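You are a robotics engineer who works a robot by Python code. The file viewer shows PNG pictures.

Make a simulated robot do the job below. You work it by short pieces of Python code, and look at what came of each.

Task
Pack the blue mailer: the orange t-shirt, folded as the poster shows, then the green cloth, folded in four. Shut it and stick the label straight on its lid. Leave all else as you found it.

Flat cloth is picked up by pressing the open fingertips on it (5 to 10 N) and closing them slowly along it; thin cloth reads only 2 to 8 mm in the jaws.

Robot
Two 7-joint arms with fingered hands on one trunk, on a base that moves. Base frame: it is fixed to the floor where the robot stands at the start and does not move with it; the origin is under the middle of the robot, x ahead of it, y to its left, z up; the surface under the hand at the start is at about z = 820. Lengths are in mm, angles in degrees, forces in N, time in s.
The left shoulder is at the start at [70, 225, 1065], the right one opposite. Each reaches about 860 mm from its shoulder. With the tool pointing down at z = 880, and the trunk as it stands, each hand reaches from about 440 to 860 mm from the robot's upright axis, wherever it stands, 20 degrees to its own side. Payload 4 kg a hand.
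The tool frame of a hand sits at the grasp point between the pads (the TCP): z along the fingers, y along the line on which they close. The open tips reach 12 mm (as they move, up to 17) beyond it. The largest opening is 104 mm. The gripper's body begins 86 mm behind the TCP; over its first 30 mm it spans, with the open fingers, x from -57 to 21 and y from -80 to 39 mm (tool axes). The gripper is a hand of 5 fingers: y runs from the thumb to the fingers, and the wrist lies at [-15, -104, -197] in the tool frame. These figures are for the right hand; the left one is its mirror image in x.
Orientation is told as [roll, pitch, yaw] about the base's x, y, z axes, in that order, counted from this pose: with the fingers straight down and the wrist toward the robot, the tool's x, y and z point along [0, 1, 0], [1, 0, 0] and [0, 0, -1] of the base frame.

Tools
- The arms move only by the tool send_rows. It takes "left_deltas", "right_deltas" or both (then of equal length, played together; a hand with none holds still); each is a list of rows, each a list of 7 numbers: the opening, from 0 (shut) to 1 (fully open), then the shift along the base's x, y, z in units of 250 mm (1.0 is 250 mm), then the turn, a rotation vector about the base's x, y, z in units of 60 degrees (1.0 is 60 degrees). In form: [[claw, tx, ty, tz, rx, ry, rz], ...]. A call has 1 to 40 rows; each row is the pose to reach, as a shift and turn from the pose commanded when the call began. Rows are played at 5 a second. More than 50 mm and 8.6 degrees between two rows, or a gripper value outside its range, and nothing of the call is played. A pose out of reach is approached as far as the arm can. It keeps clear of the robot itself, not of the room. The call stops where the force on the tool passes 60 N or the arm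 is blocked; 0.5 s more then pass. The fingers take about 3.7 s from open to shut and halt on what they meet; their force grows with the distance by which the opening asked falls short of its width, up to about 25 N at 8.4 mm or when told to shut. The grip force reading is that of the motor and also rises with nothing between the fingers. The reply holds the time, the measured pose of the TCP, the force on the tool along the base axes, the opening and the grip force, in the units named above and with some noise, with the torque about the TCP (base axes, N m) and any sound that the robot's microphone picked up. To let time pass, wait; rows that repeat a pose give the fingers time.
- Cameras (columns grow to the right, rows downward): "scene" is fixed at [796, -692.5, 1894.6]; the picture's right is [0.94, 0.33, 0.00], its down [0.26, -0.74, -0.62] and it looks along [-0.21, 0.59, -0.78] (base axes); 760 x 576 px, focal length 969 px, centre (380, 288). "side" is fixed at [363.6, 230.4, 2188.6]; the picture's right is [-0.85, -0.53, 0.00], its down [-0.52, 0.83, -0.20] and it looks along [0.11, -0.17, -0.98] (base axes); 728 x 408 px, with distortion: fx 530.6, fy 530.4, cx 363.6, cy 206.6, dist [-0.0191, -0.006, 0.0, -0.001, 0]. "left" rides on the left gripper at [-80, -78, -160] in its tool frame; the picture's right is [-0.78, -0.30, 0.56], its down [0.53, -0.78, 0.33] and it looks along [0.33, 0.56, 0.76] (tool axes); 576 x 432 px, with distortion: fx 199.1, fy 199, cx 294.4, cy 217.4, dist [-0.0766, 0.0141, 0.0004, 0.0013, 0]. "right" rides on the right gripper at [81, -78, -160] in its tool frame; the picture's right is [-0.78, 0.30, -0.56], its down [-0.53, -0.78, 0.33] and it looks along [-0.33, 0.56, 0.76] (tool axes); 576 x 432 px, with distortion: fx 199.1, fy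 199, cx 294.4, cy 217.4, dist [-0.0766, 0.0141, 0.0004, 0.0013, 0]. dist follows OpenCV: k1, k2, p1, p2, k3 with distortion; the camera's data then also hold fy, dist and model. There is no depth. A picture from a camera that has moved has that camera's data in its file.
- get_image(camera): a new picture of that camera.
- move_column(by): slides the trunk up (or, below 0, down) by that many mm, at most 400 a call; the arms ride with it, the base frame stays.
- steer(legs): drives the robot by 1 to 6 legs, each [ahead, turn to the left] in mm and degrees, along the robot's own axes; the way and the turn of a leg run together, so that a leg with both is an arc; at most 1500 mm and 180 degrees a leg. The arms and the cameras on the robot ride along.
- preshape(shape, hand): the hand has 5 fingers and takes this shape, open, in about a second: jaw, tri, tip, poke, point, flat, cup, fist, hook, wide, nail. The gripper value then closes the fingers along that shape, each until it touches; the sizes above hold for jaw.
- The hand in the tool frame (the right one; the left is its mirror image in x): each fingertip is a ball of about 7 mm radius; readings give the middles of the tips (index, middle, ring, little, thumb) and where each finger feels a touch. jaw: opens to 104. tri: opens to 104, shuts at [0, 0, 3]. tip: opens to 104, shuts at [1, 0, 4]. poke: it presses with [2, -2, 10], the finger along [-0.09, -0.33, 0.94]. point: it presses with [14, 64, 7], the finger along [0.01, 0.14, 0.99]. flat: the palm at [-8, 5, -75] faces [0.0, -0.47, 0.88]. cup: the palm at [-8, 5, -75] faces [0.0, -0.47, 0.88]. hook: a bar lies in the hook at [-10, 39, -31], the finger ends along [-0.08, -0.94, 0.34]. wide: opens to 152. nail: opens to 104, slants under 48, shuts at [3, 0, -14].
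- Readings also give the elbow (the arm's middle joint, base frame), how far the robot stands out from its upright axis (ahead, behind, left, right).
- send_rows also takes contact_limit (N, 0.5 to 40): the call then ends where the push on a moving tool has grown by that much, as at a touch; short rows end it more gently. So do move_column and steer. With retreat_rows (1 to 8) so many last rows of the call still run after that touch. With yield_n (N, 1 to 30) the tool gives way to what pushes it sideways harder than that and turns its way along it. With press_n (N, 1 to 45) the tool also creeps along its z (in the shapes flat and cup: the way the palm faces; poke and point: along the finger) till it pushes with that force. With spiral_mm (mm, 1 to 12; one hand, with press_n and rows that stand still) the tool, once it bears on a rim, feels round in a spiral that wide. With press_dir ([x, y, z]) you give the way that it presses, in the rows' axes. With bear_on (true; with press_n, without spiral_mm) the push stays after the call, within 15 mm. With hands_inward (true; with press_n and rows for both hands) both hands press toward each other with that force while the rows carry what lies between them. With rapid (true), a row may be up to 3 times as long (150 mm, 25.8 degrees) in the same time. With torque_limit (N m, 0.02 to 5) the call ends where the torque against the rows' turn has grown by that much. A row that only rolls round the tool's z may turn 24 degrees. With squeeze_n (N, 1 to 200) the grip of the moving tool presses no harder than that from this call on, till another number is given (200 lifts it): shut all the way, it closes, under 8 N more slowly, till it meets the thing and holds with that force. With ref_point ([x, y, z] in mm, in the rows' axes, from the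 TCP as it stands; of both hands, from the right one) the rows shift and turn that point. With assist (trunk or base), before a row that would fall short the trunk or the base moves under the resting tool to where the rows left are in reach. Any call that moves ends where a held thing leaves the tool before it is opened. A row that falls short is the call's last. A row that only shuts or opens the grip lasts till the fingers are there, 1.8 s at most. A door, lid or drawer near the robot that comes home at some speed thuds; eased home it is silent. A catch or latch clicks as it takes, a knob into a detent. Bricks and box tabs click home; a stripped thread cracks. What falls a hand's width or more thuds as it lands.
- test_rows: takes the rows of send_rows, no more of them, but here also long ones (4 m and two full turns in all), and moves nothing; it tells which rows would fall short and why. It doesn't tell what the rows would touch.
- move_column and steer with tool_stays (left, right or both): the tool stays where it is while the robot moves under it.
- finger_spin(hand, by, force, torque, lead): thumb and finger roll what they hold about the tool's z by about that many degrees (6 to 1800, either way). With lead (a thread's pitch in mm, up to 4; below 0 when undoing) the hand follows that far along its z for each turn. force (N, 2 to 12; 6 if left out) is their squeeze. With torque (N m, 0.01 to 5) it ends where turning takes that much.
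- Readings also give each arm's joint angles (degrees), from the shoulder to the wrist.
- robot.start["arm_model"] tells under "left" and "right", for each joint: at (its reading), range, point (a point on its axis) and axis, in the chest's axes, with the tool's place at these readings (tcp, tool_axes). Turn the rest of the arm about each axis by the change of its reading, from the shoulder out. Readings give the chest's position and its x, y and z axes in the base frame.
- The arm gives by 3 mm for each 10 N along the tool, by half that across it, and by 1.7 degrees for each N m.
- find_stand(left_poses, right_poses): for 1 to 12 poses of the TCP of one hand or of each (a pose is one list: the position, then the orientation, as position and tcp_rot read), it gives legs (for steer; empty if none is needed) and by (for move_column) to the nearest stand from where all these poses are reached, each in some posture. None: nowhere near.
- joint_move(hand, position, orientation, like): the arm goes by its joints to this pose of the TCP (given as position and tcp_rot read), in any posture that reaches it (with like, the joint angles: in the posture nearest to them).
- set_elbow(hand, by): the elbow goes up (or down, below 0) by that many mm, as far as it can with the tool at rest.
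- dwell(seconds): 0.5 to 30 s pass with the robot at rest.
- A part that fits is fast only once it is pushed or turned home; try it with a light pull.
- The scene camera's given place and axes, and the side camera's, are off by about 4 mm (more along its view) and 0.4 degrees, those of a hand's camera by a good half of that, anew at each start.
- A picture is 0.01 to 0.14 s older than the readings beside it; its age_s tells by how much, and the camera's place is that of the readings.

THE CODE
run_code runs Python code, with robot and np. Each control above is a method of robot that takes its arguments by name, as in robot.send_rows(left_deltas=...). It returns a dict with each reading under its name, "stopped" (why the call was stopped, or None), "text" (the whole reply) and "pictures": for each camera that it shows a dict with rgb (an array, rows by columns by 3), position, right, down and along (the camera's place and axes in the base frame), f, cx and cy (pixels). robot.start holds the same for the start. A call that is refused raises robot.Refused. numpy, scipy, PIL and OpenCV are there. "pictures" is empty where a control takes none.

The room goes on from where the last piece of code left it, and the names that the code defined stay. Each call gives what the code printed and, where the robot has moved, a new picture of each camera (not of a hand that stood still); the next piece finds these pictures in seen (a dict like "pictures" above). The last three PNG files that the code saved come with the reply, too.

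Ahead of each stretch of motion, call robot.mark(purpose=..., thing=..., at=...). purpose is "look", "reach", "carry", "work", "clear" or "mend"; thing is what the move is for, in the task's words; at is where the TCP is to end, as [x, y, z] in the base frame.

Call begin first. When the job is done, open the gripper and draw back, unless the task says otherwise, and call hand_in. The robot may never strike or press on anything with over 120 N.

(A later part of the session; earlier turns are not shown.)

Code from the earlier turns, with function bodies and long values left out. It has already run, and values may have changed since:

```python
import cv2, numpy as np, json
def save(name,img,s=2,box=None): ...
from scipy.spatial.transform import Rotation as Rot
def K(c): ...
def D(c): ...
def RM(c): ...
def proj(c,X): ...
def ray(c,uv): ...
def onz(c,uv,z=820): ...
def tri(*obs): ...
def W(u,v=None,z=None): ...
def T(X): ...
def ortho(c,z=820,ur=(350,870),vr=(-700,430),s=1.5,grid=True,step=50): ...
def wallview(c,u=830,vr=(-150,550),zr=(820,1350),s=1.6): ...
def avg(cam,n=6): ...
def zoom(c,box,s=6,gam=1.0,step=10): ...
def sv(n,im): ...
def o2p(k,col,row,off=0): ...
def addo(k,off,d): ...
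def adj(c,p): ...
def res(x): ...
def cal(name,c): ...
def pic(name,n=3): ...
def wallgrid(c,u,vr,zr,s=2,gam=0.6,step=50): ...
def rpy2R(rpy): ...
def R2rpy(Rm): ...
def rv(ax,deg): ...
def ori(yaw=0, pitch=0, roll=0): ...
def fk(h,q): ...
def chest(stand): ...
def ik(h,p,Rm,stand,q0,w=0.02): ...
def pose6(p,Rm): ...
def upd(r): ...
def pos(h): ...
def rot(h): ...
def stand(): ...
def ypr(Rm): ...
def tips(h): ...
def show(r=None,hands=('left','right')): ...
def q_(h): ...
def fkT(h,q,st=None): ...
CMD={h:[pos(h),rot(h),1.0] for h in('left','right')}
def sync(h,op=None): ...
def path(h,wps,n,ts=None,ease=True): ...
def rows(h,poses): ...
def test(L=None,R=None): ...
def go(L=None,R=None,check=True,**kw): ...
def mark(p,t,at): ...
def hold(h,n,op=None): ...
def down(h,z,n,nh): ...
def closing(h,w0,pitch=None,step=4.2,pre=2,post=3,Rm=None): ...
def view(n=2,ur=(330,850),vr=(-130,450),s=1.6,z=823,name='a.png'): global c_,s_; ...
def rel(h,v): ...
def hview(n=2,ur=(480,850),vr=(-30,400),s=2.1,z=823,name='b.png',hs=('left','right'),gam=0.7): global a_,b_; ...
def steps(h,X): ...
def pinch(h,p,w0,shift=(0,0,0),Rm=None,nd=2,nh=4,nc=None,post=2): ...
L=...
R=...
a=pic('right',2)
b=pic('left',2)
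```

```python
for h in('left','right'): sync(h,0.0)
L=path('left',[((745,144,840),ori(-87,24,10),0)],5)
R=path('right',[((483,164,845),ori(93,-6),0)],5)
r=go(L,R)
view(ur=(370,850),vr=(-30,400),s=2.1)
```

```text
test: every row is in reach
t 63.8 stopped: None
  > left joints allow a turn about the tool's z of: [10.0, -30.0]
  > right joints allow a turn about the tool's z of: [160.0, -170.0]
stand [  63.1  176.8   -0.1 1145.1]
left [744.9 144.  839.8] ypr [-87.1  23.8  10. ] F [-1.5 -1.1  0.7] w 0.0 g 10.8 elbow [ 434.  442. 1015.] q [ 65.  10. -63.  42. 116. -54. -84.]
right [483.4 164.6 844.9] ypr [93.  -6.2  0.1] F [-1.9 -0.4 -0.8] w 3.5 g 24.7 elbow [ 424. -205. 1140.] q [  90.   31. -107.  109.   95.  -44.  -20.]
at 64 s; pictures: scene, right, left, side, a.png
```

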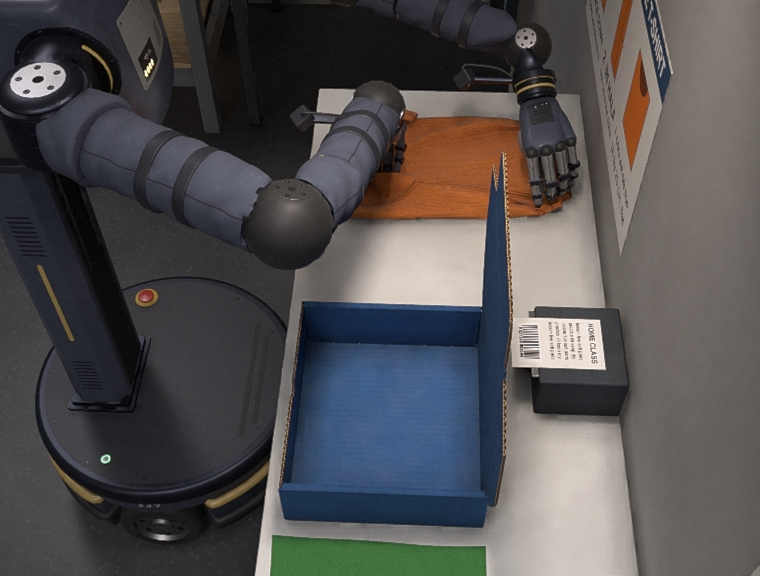

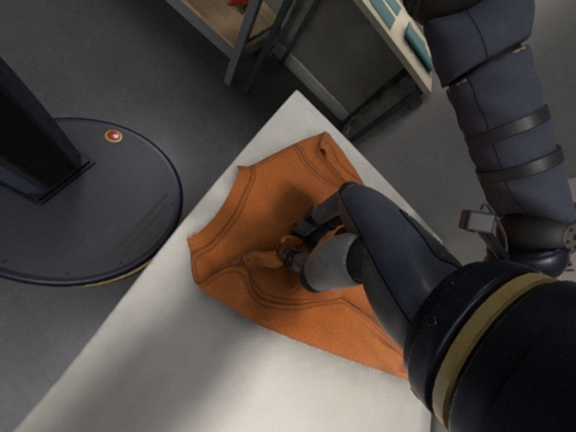

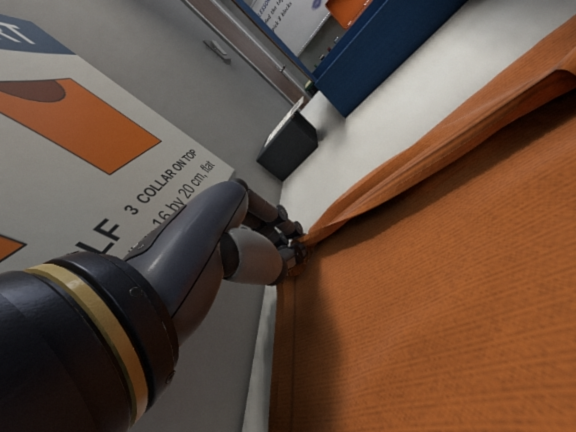

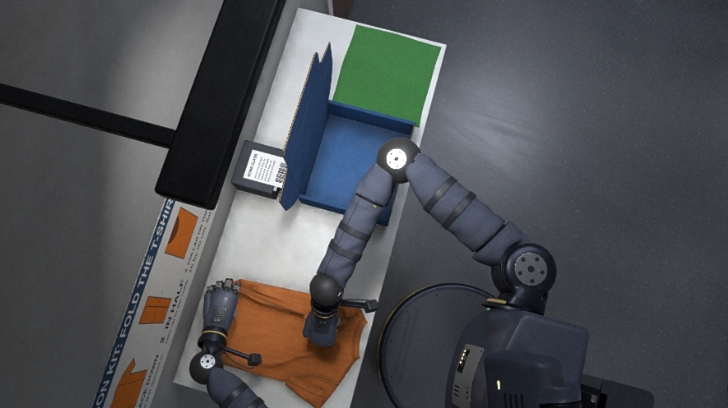

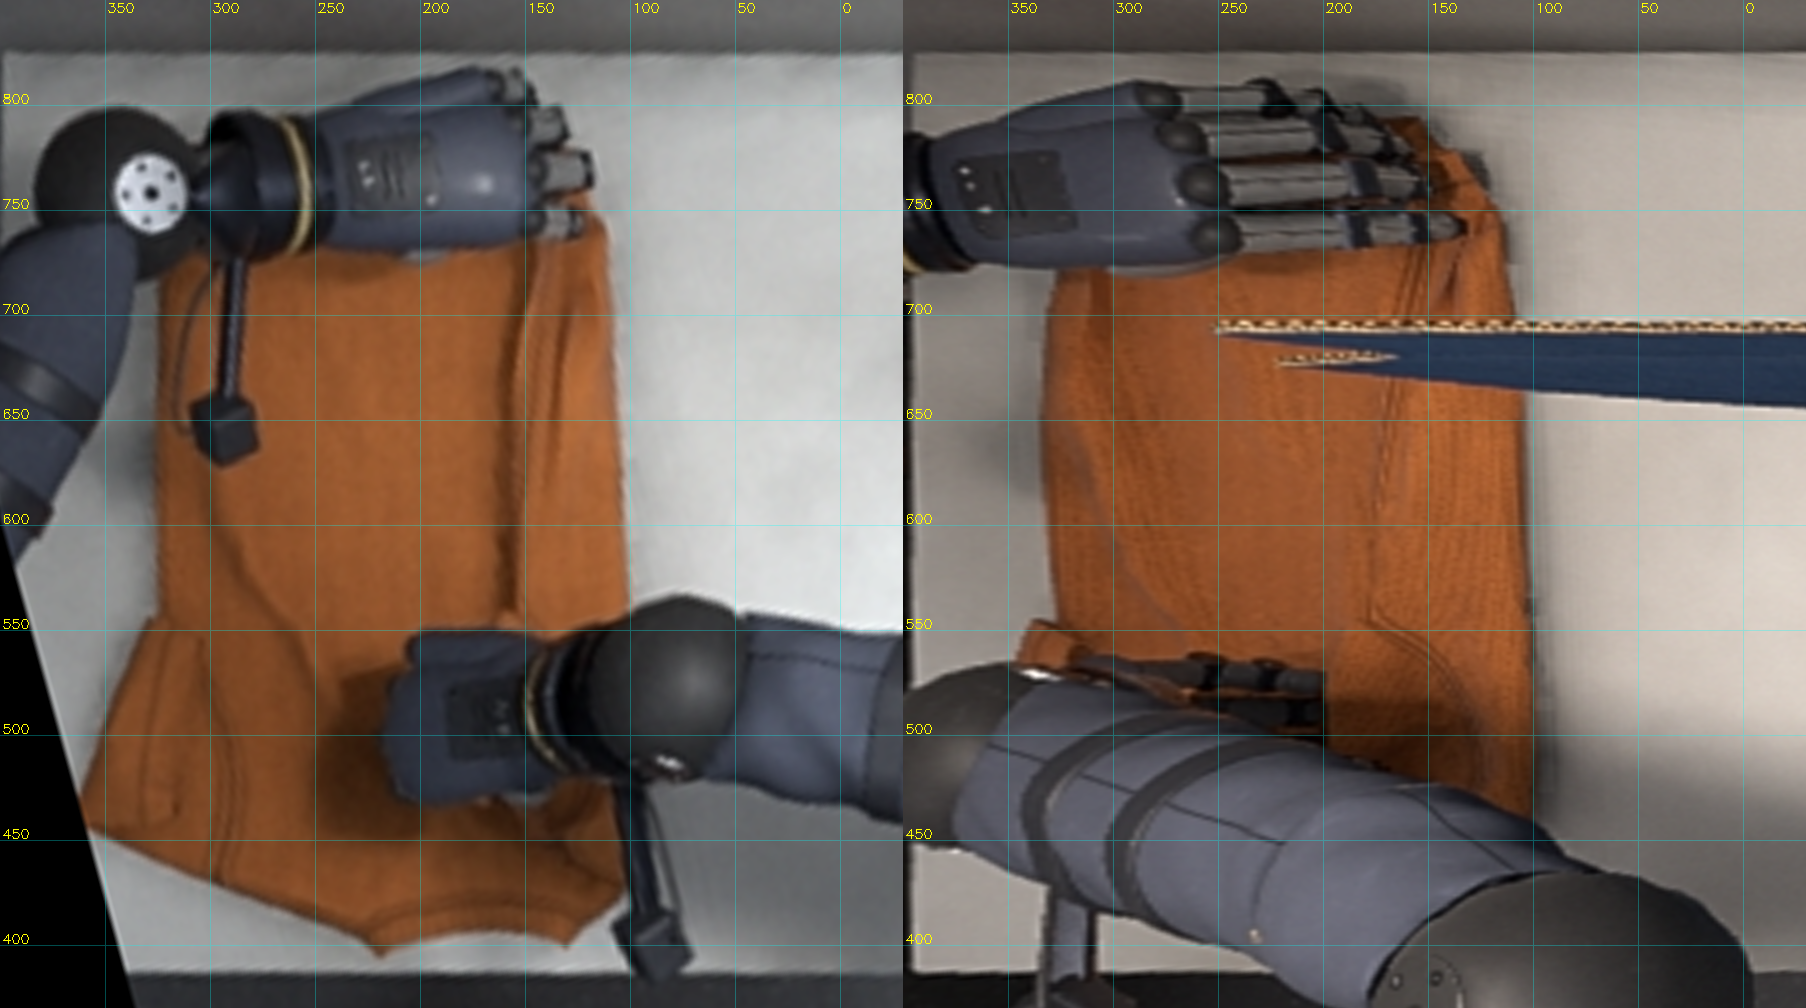

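```python
mark('clear','orange t-shirt',(720,220,920))
A=np.array
L=[(A([745,145,840.]),ori(-87,24,10),10/104),(A([745,148,841.]),ori(-87,23,10),15/104),(A([745,155,842.]),ori(-87,20,10),18/104),(A([745,164,843.]),ori(-87,17,10),18/104),
   (A([745,174,844.]),ori(-87,14,10),18/104),(A([744,184,848.]),ori(-87,12,10),18/104),(A([742,195,860.]),ori(-85,10,10),22/104),(A([738,208,880.]),ori(-80,10,10),26/104),(A([730,222,902.]),ori(-73,10,10),30/104),(A([720,235,920.]),ori(-66,10,10),34/104)]
R=[(A([483,166,845.]),ori(93,-3),12/104),(A([483,170,846.]),ori(93,1),18/104),(A([483,178,847.]),ori(93,5),23/104),(A([483,188,848.]),ori(93,9),23/104),
   (A([482,199,849.]),ori(93,13),23/104),(A([482,210,851.]),ori(93,16),23/104),(A([482,218,861.]),ori(93,16),23/104),(A([485,220,882.]),ori(91,14),27/104),(A([492,216,905.]),ori(88,12),31/104),(A([500,210,925.]),ori(85,10),35/104)]
print(steps('left',L),steps('right',R))
r=go(L,R)
view(ur=(370,850),vr=(-30,400),s=2.1)
hview(ur=(370,850),vr=(-30,400),s=2.1)
```

```text
(np.float64(27.3), np.float64(7.0)) (np.float64(24.4), np.float64(4.0))
test: every row is in reach
t 66.2 stopped: None
  > left joints allow a turn about the tool's z of: [80.0, -190.0]
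  > right joints allow a turn about the tool's z of: [0.0, -170.0]
stand [  62.9  176.8   -0.1 1145.6]
left [719.7 235.1 920. ] ypr [-66.2  10.2  10.3] F [-0.4 -0.8 -0.4] w 33.2 g 0.1 elbow [ 418.  564. 1099.] q [ 80.  33. -83.  80.  91. -42. -27.]
right [499.9 209.7 925. ] ypr [84.9  9.9  0.3] F [-1.6  1.6 -1. ] w 33.8 g 0.1 elbow [ 414. -221. 1155.] q [  93.   35. -101.  112.  100.  -34.  -14.]
at 66 s; pictures: scene, right, left, side, a.png, b.png
```

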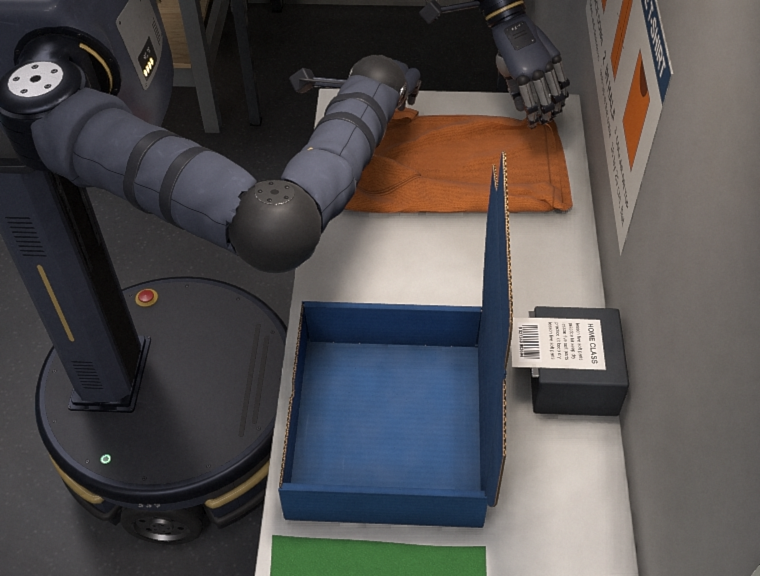

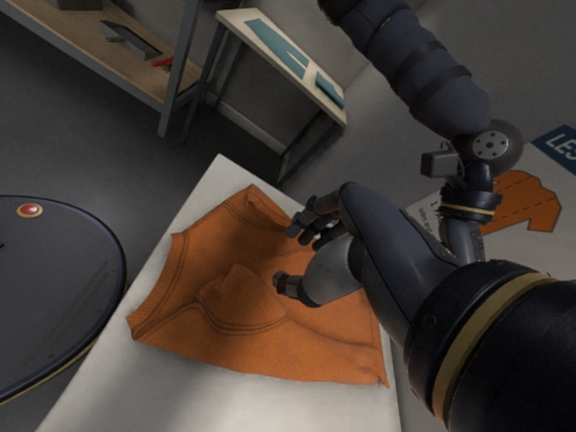

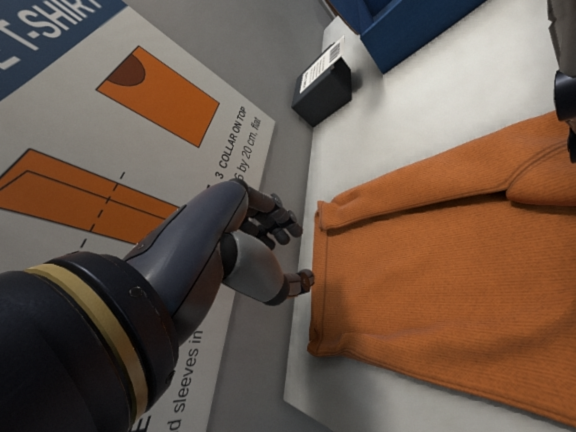

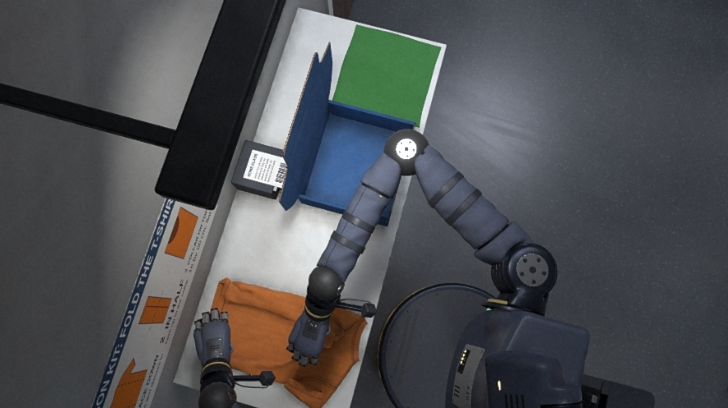

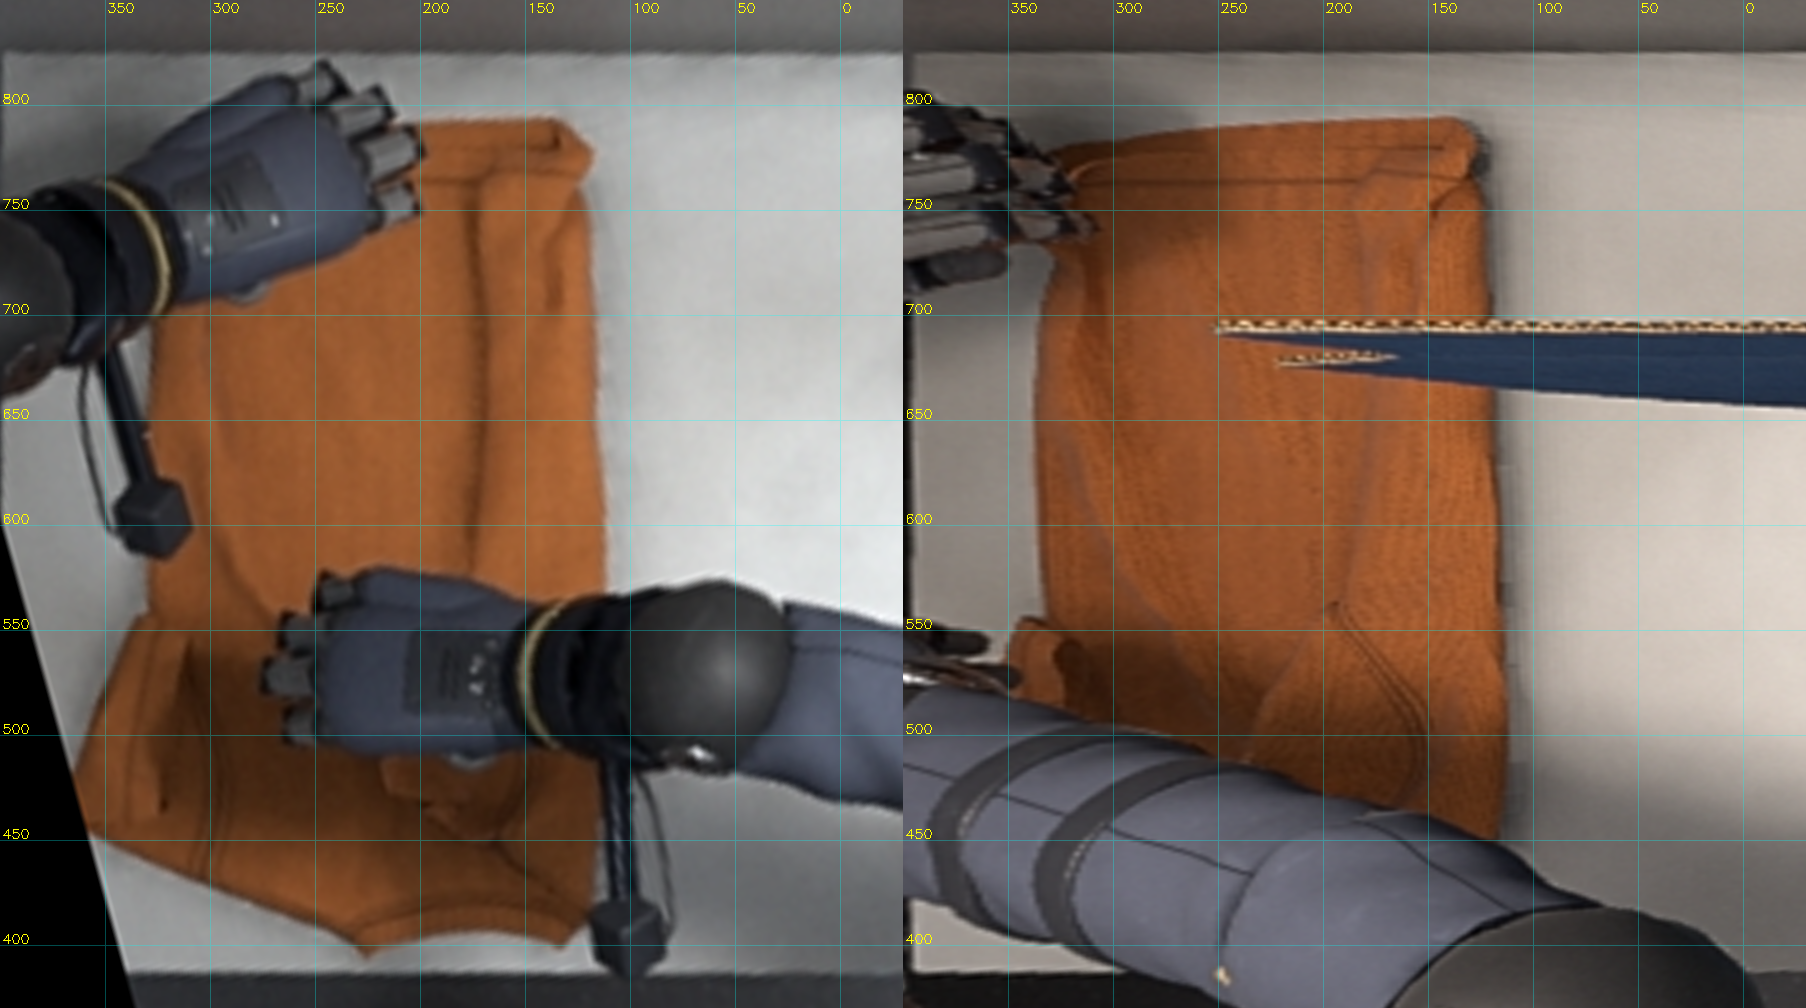

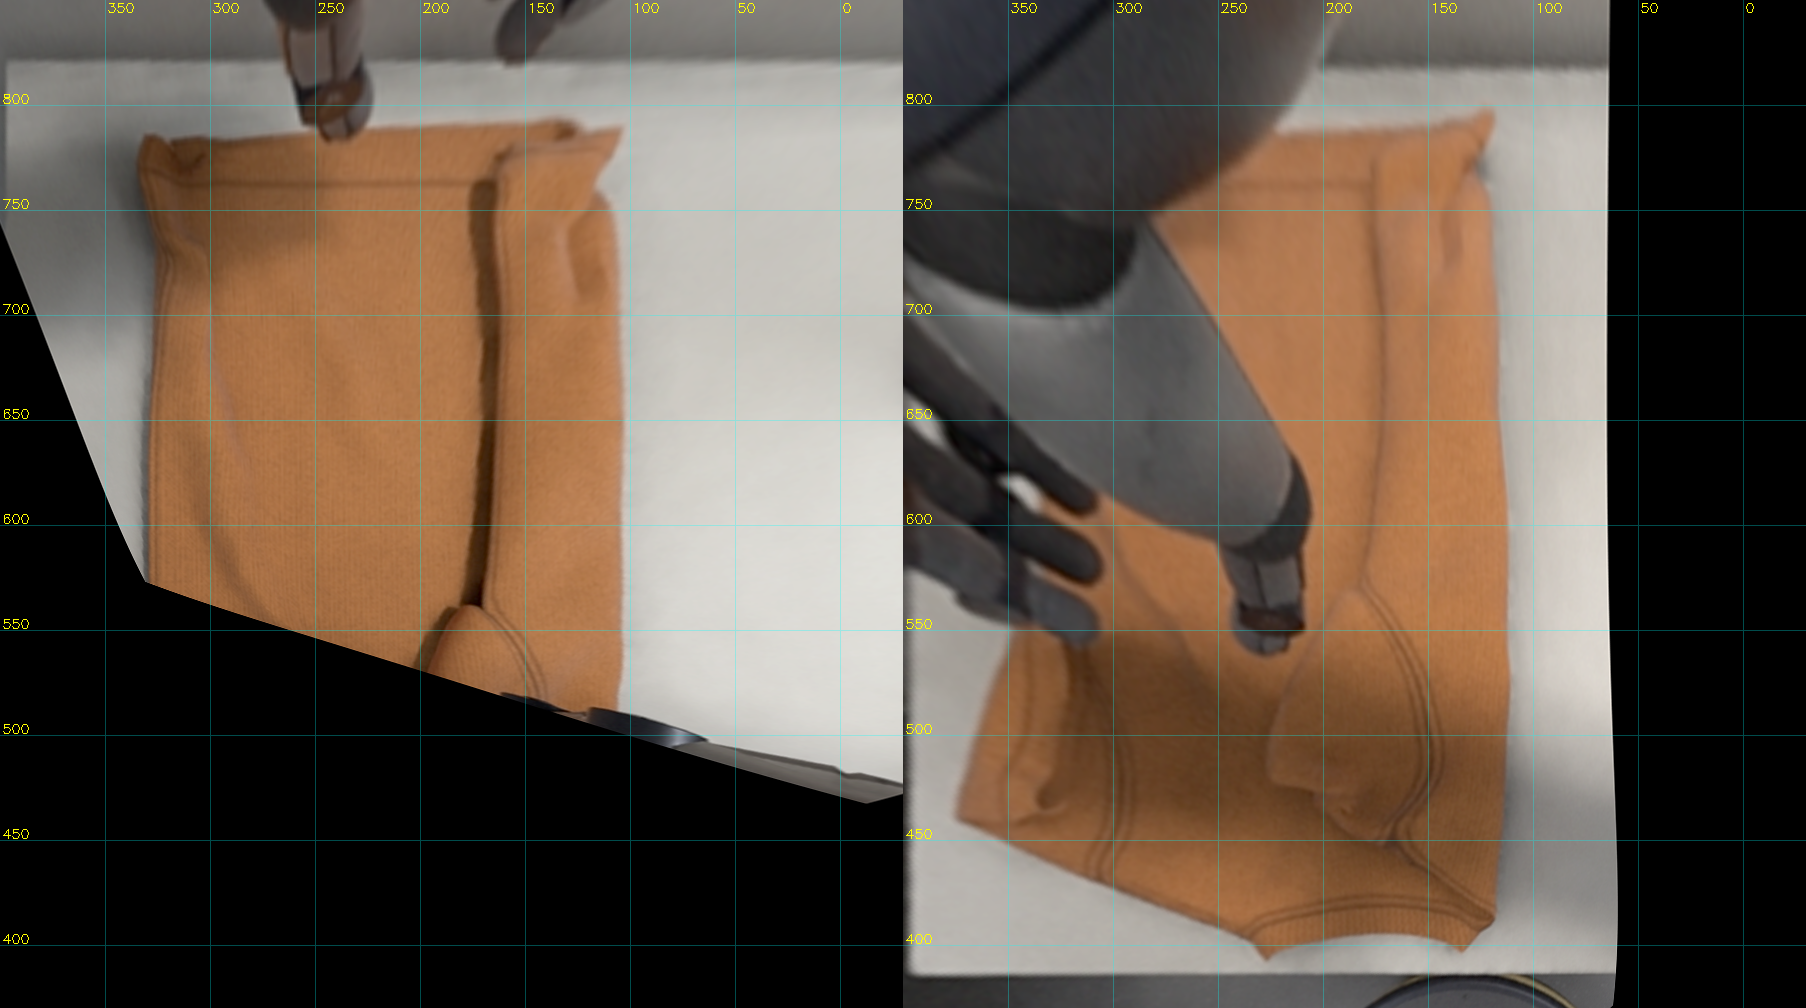

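```python
mark('reach','orange t-shirt',(473,339,836))
L=path('left',[((660,350,930),ori(-72,8,6),44),((540,375,915),ori(-86,5,2),44),((473,339,854),ori(-93,3.5,0),44)],18,ts=[0.33,0.66,1])
R=path('right',[((585,190,930),ori(84,8,-6),38),((715,225,912),ori(86,4,-14),38),((745,305,852),ori(90,1.5,-18),38)],18,ts=[0.33,0.66,1])
print(steps('left',L),steps('right',R))
r=go(L,R)
print(tips('left'),tips('right'))
hview(ur=(370,850),vr=(60,490),s=2.1)
```

```text
(np.float64(29.9), np.float64(3.3)) (np.float64(34.9), np.float64(1.9))
test: every row is in reach
t 70.3 stopped: None
  > left joints allow a turn about the tool's z of: [160.0, -170.0]
  > right joints allow a turn about the tool's z of: [20.0, -10.0]
stand [  63.1  176.6   -0.1 1145. ]
left [472.7 338.8 853.5] ypr [-93.5   3.3   0. ] F [ 1.  -0.7  0.7] w 43.7 g 0.2 elbow [ 292.  685. 1083.] q [ 68.  63. -82. 115. 107. -55. -52.]
right [744.9 304.7 851.9] ypr [ 89.5   1.5 -17.7] F [-1.5  0.9 -0.4] w 37.2 g 0.1 elbow [ 453.   10. 1087.] q [ 80.  -7. -90.  34. 108. -46. -66.]
[[464.8 310.2 850.6]
 [481.9 308.4 851. ]
 [498.6 307.5 854.8]
 [513.6 306.2 868. ]
 [474.1 368.3 848.6]] [[740.4 330.7 847.2]
 [756.6 331.2 851.1]
 [772.  330.4 859.9]
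 [782.7 331.6 877.3]
 [746.3 277.6 848.6]]
at 70 s; pictures: scene, right, left, side, b.png
```

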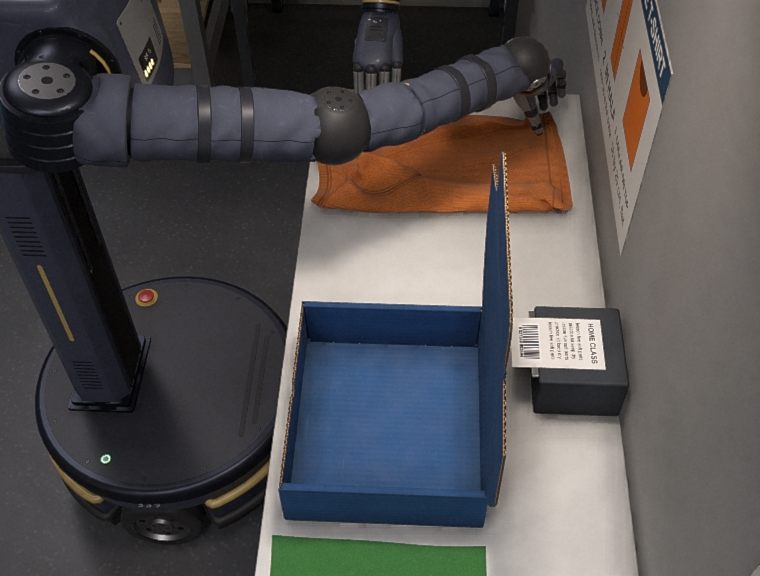

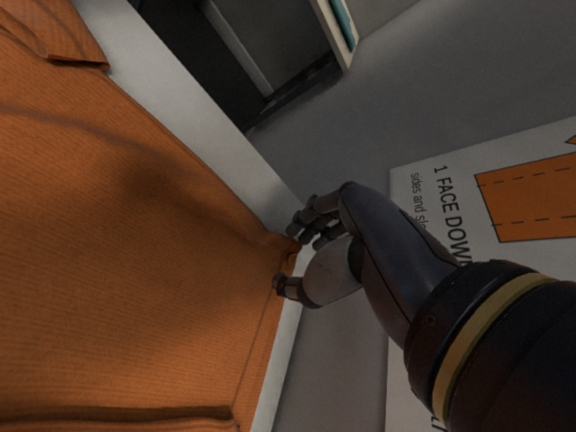

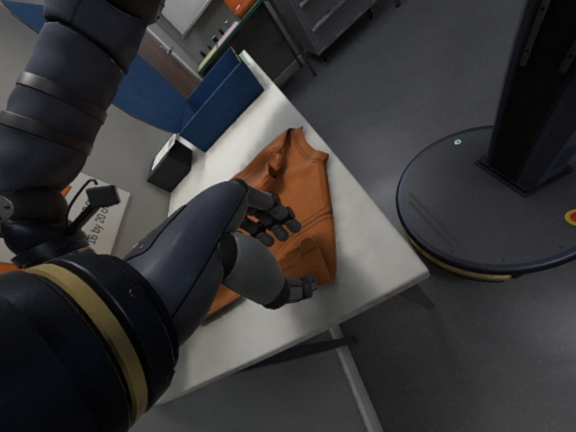

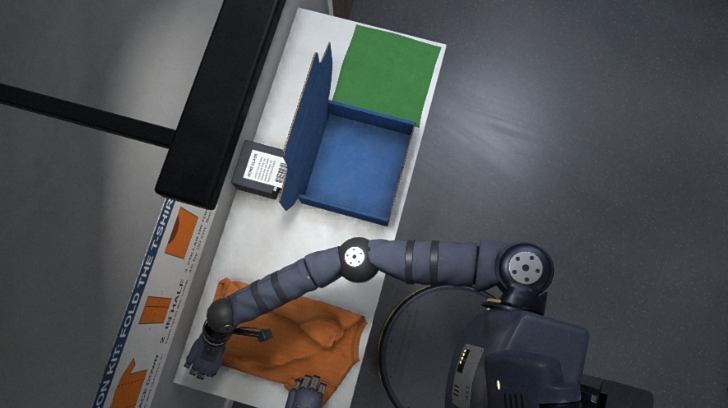

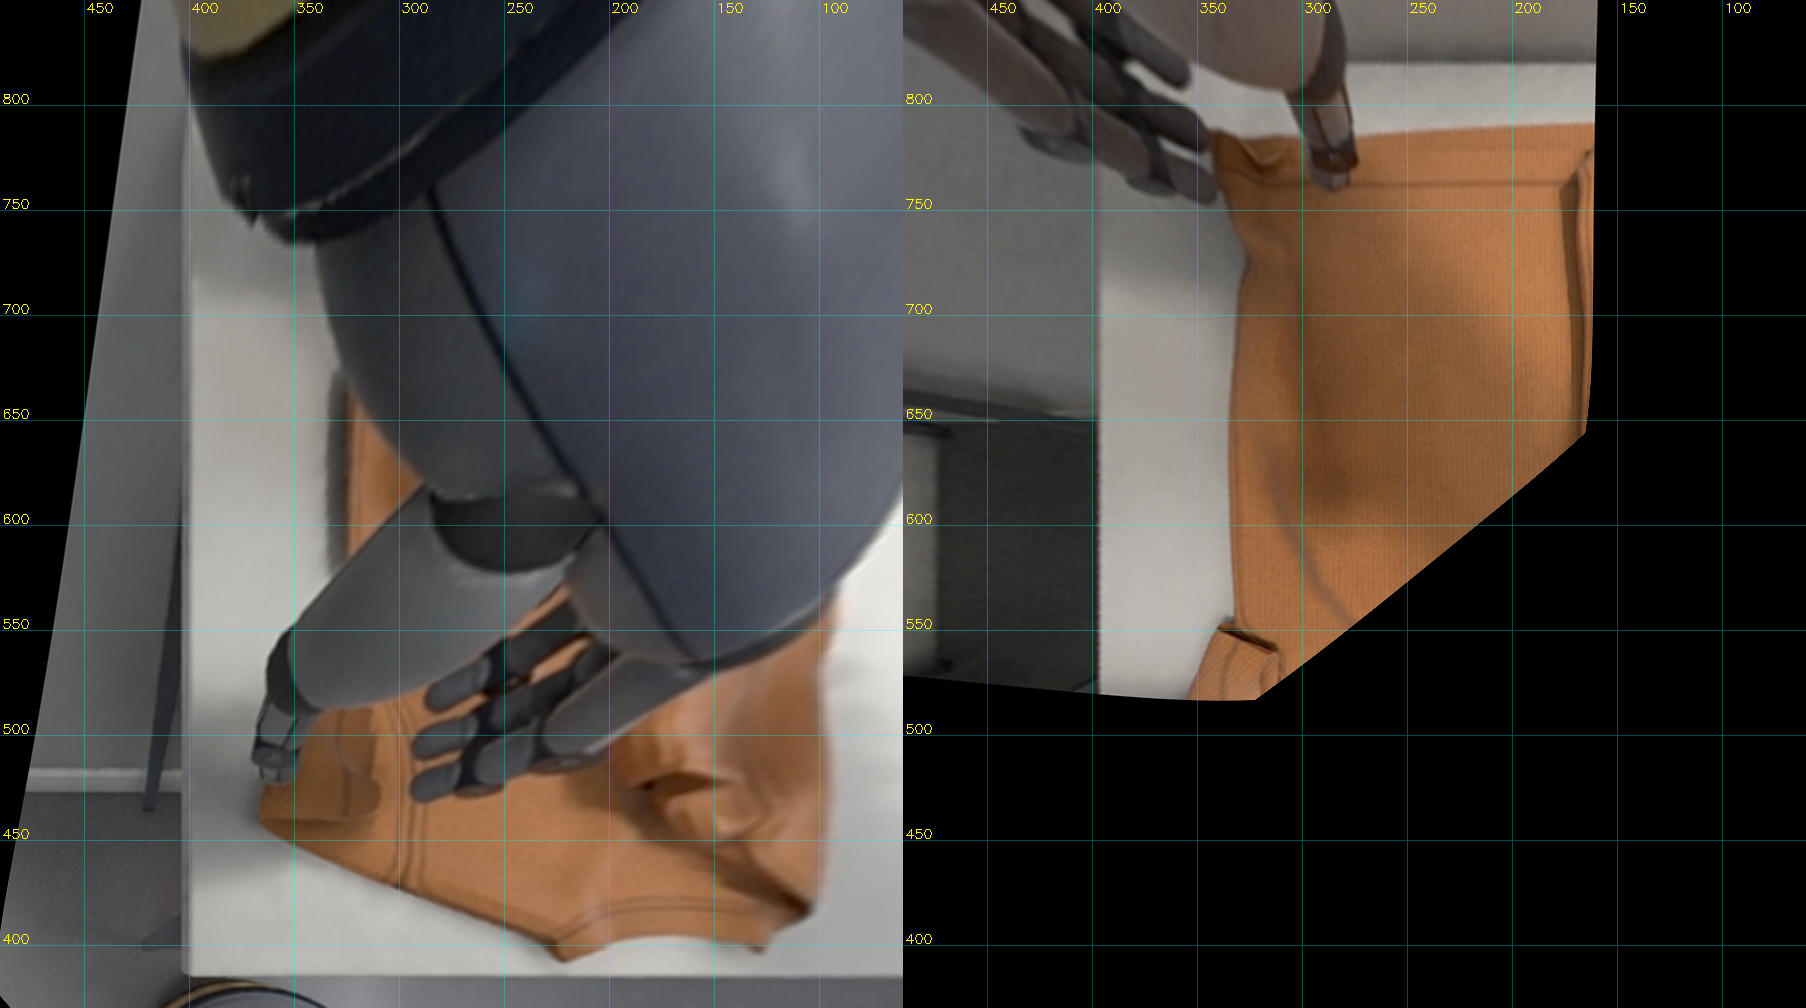

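```python
mark('work','orange t-shirt',(476,220,852))
L=pinch('left',(473,340,838),44,(0,-14,0),nc=8)
R=pinch('right',(745,311,838),38,(0,-14,0),nc=8)
r=go(L,R,press_n=7,press_dir=[0,0,-1])
print(tips('left'),tips('right'))
a=pic('right',2);b=pic('left',2)
sv('a.png',np.hstack([zoom(a,(200,160,380,320),5,0.6),zoom(b,(220,150,400,310),5,0.6)]))
```

```text
test: every row is in reach
t 74.0 stopped: None
  > left_mean force: [0.97, 2.11, 7.36]
  > right_mean force: [-2.42, 3.59, 6.51]
  > right_touch: [[8.8, 15.2, 12.0], -, -, -, -]
  > left joints allow a turn about the tool's z of: [160.0, -170.0]
  > right joints allow a turn about the tool's z of: [10.0, 0.0]
stand [  61.2  177.    -0.1 1145.1]
left [472.2 325.8 832.5] ypr [-93.4   3.6   0.3] F [1.5 1.4 7.9] w 9.8 g 25.6 elbow [ 299.  678. 1071.] q [ 65.  60. -83. 114. 104. -53. -52.]
right [743.4 300.2 834.5] ypr [ 90.    1.9 -18.1] F [-0.2  4.5  7.3] w 6.6 g 24.9 elbow [ 450.    9. 1074.] q [ 77.  -6. -88.  33. 108. -46. -69.]
[[464.3 313.  829. ]
 [482.5 312.7 829.4]
 [500.  317.3 832.1]
 [515.1 315.5 844.7]
 [469.4 329.  832.8]] [[739.6 315.5 829.6]
 [754.7 308.8 835. ]
 [769.6 306.3 843.1]
 [781.  307.5 859.3]
 [741.2 301.1 836.2]]
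at 75 s; pictures: scene, right, left, side, a.png
```

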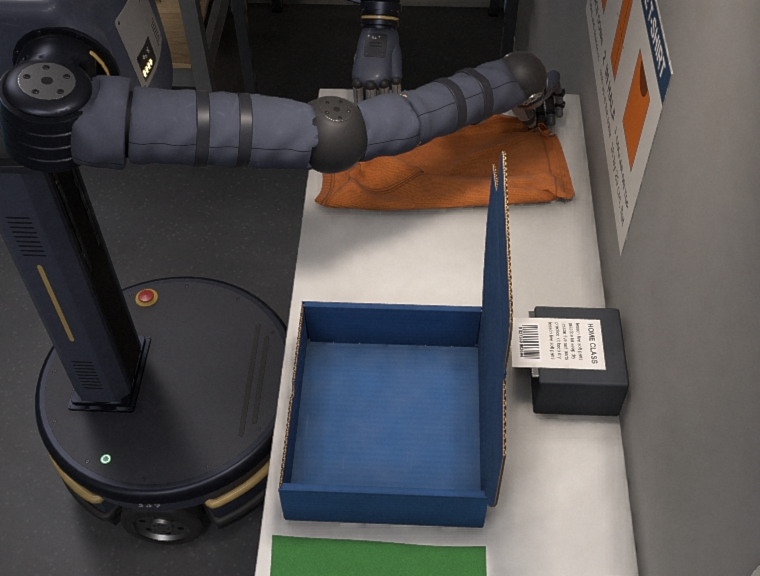

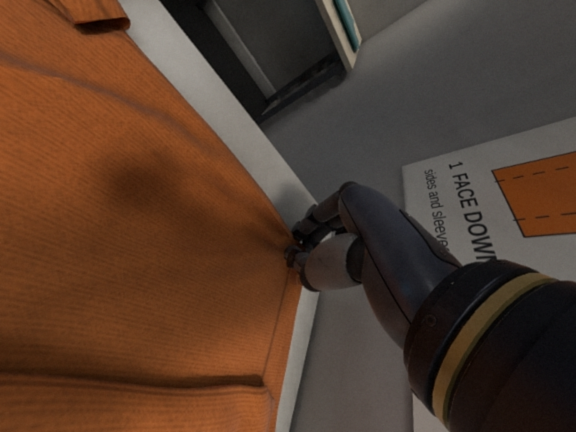

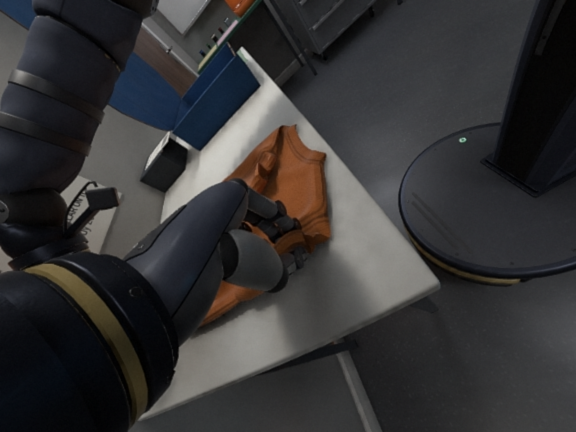

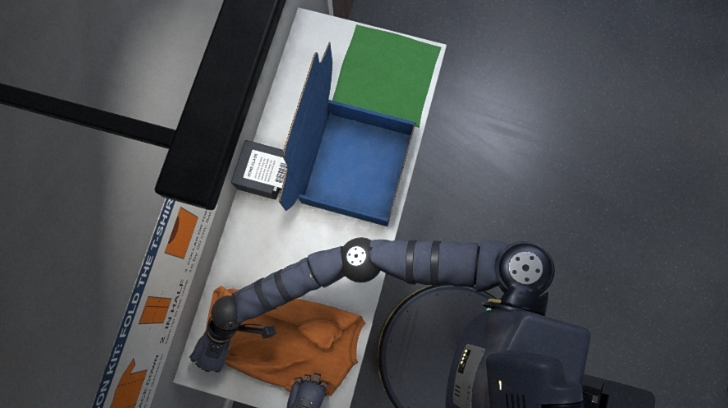

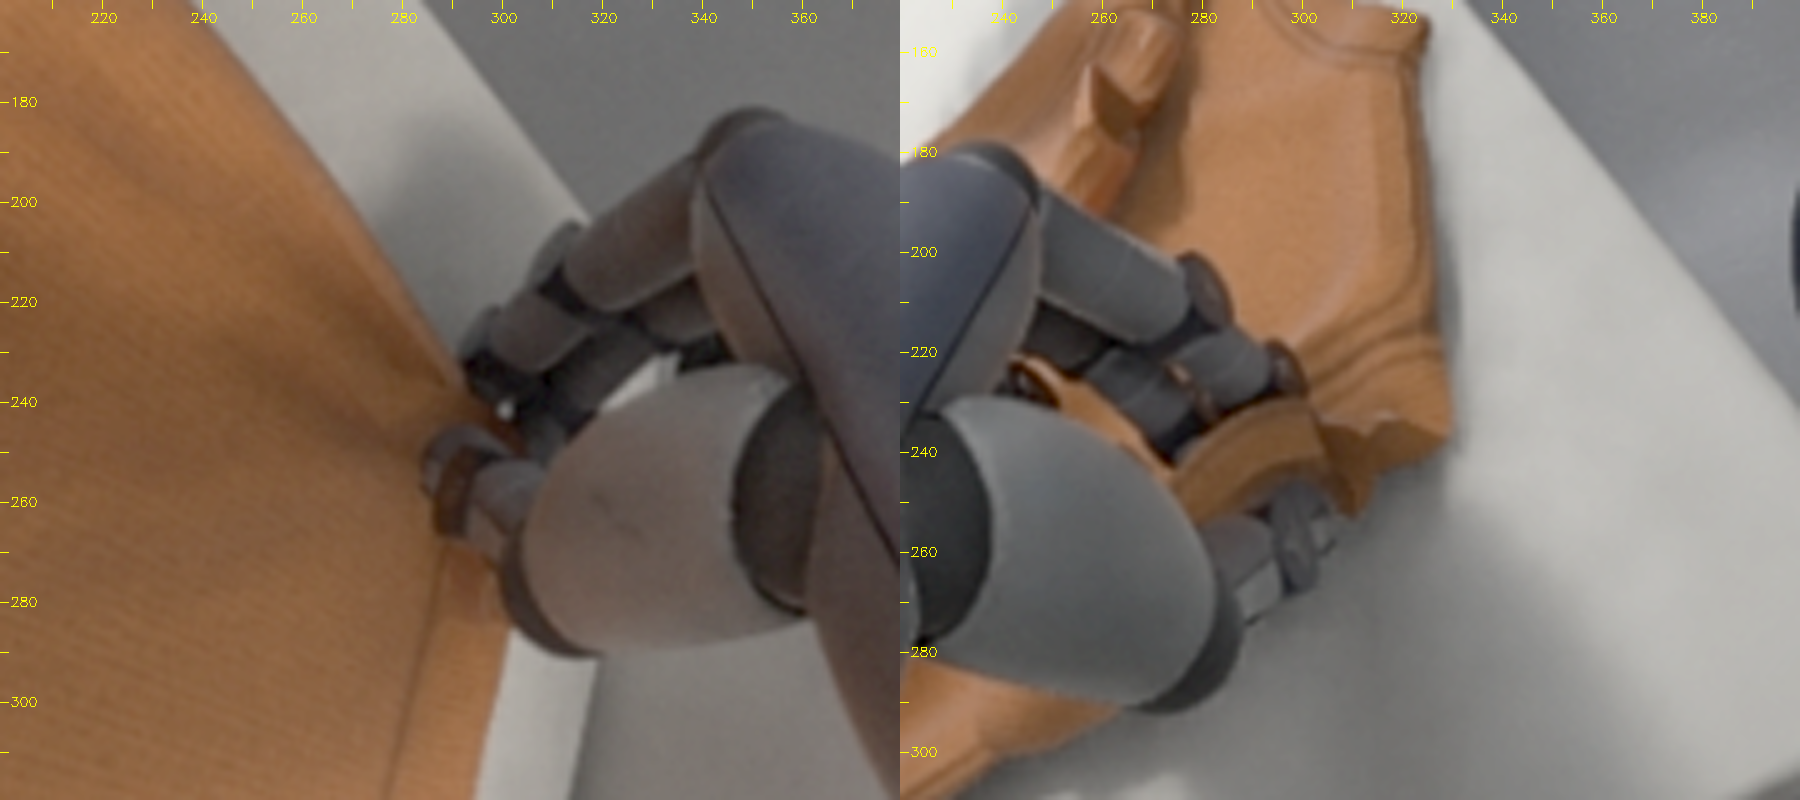

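```python
view(ur=(370,850),vr=(-30,400),s=2.1,z=828)
```

```text
at 75 s; pictures: a.png
```

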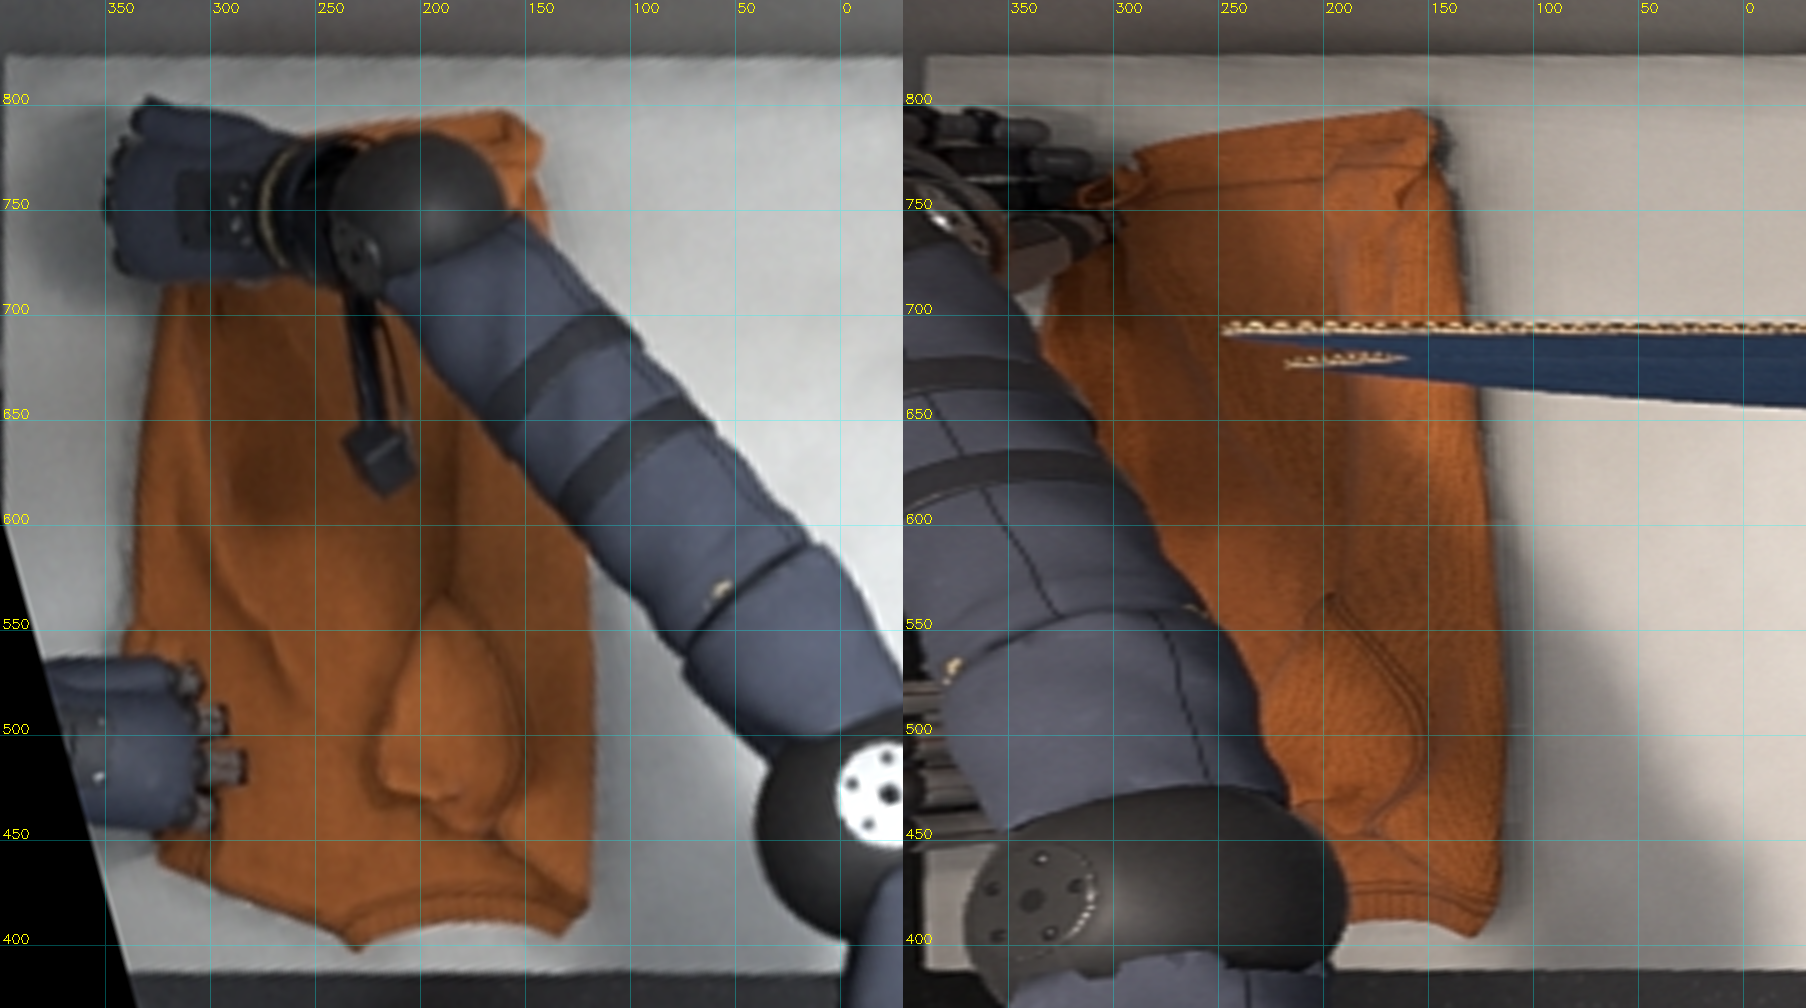

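```python
def unpress(h,dz=4.0):
    sync(h,0.0); CMD[h][0][2]-=dz
for h in('left','right'): unpress(h)
L=path('left',[((473,311,870),ori(-93,2),0),((476,268,892),ori(-93,-3),0),((479,222,862),ori(-93,-8),0)],14,ts=[0.3,0.62,1])
R=path('right',[((744,298,852),ori(90,5,-17),0),((744,286,860),ori(90,14,-14),0),((745,268,846),ori(90,24,-10),0)],14,ts=[0.3,0.62,1])
r=go(L,R)
view(ur=(370,850),vr=(-30,400),s=2.1,z=828)
a=pic('right',2);b=pic('left',2)
sv('b.png',np.hstack([zoom(a,(60,60,400,400),2.7,0.6),zoom(b,(140,80,480,420),2.7,0.6)]))
```

```text
test: every row is in reach
t 78.0 stopped: None
  > left joints allow a turn about the tool's z of: [170.0, -160.0]
  > right joints allow a turn about the tool's z of: [30.0, 0.0]
stand [  63.2  176.8   -0.1 1145. ]
left [479.8 222.  861.2] ypr [-92.9  -8.   -0.4] F [-0.8 -1.   0.6] w 7.4 g 24.4 elbow [ 397.  590. 1081.] q [ 76.  38. -87. 113.  88. -62. -21.]
right [746.  265.  843.3] ypr [90.2 23.5 -9.8] F [-3.8 -0.   2. ] w 5.3 g 10.9 elbow [ 445.  -25. 1039.] q [ 70.  -1. -68.  26. 123. -56. -91.]
at 78 s; pictures: scene, right, left, side, a.png, b.png
```

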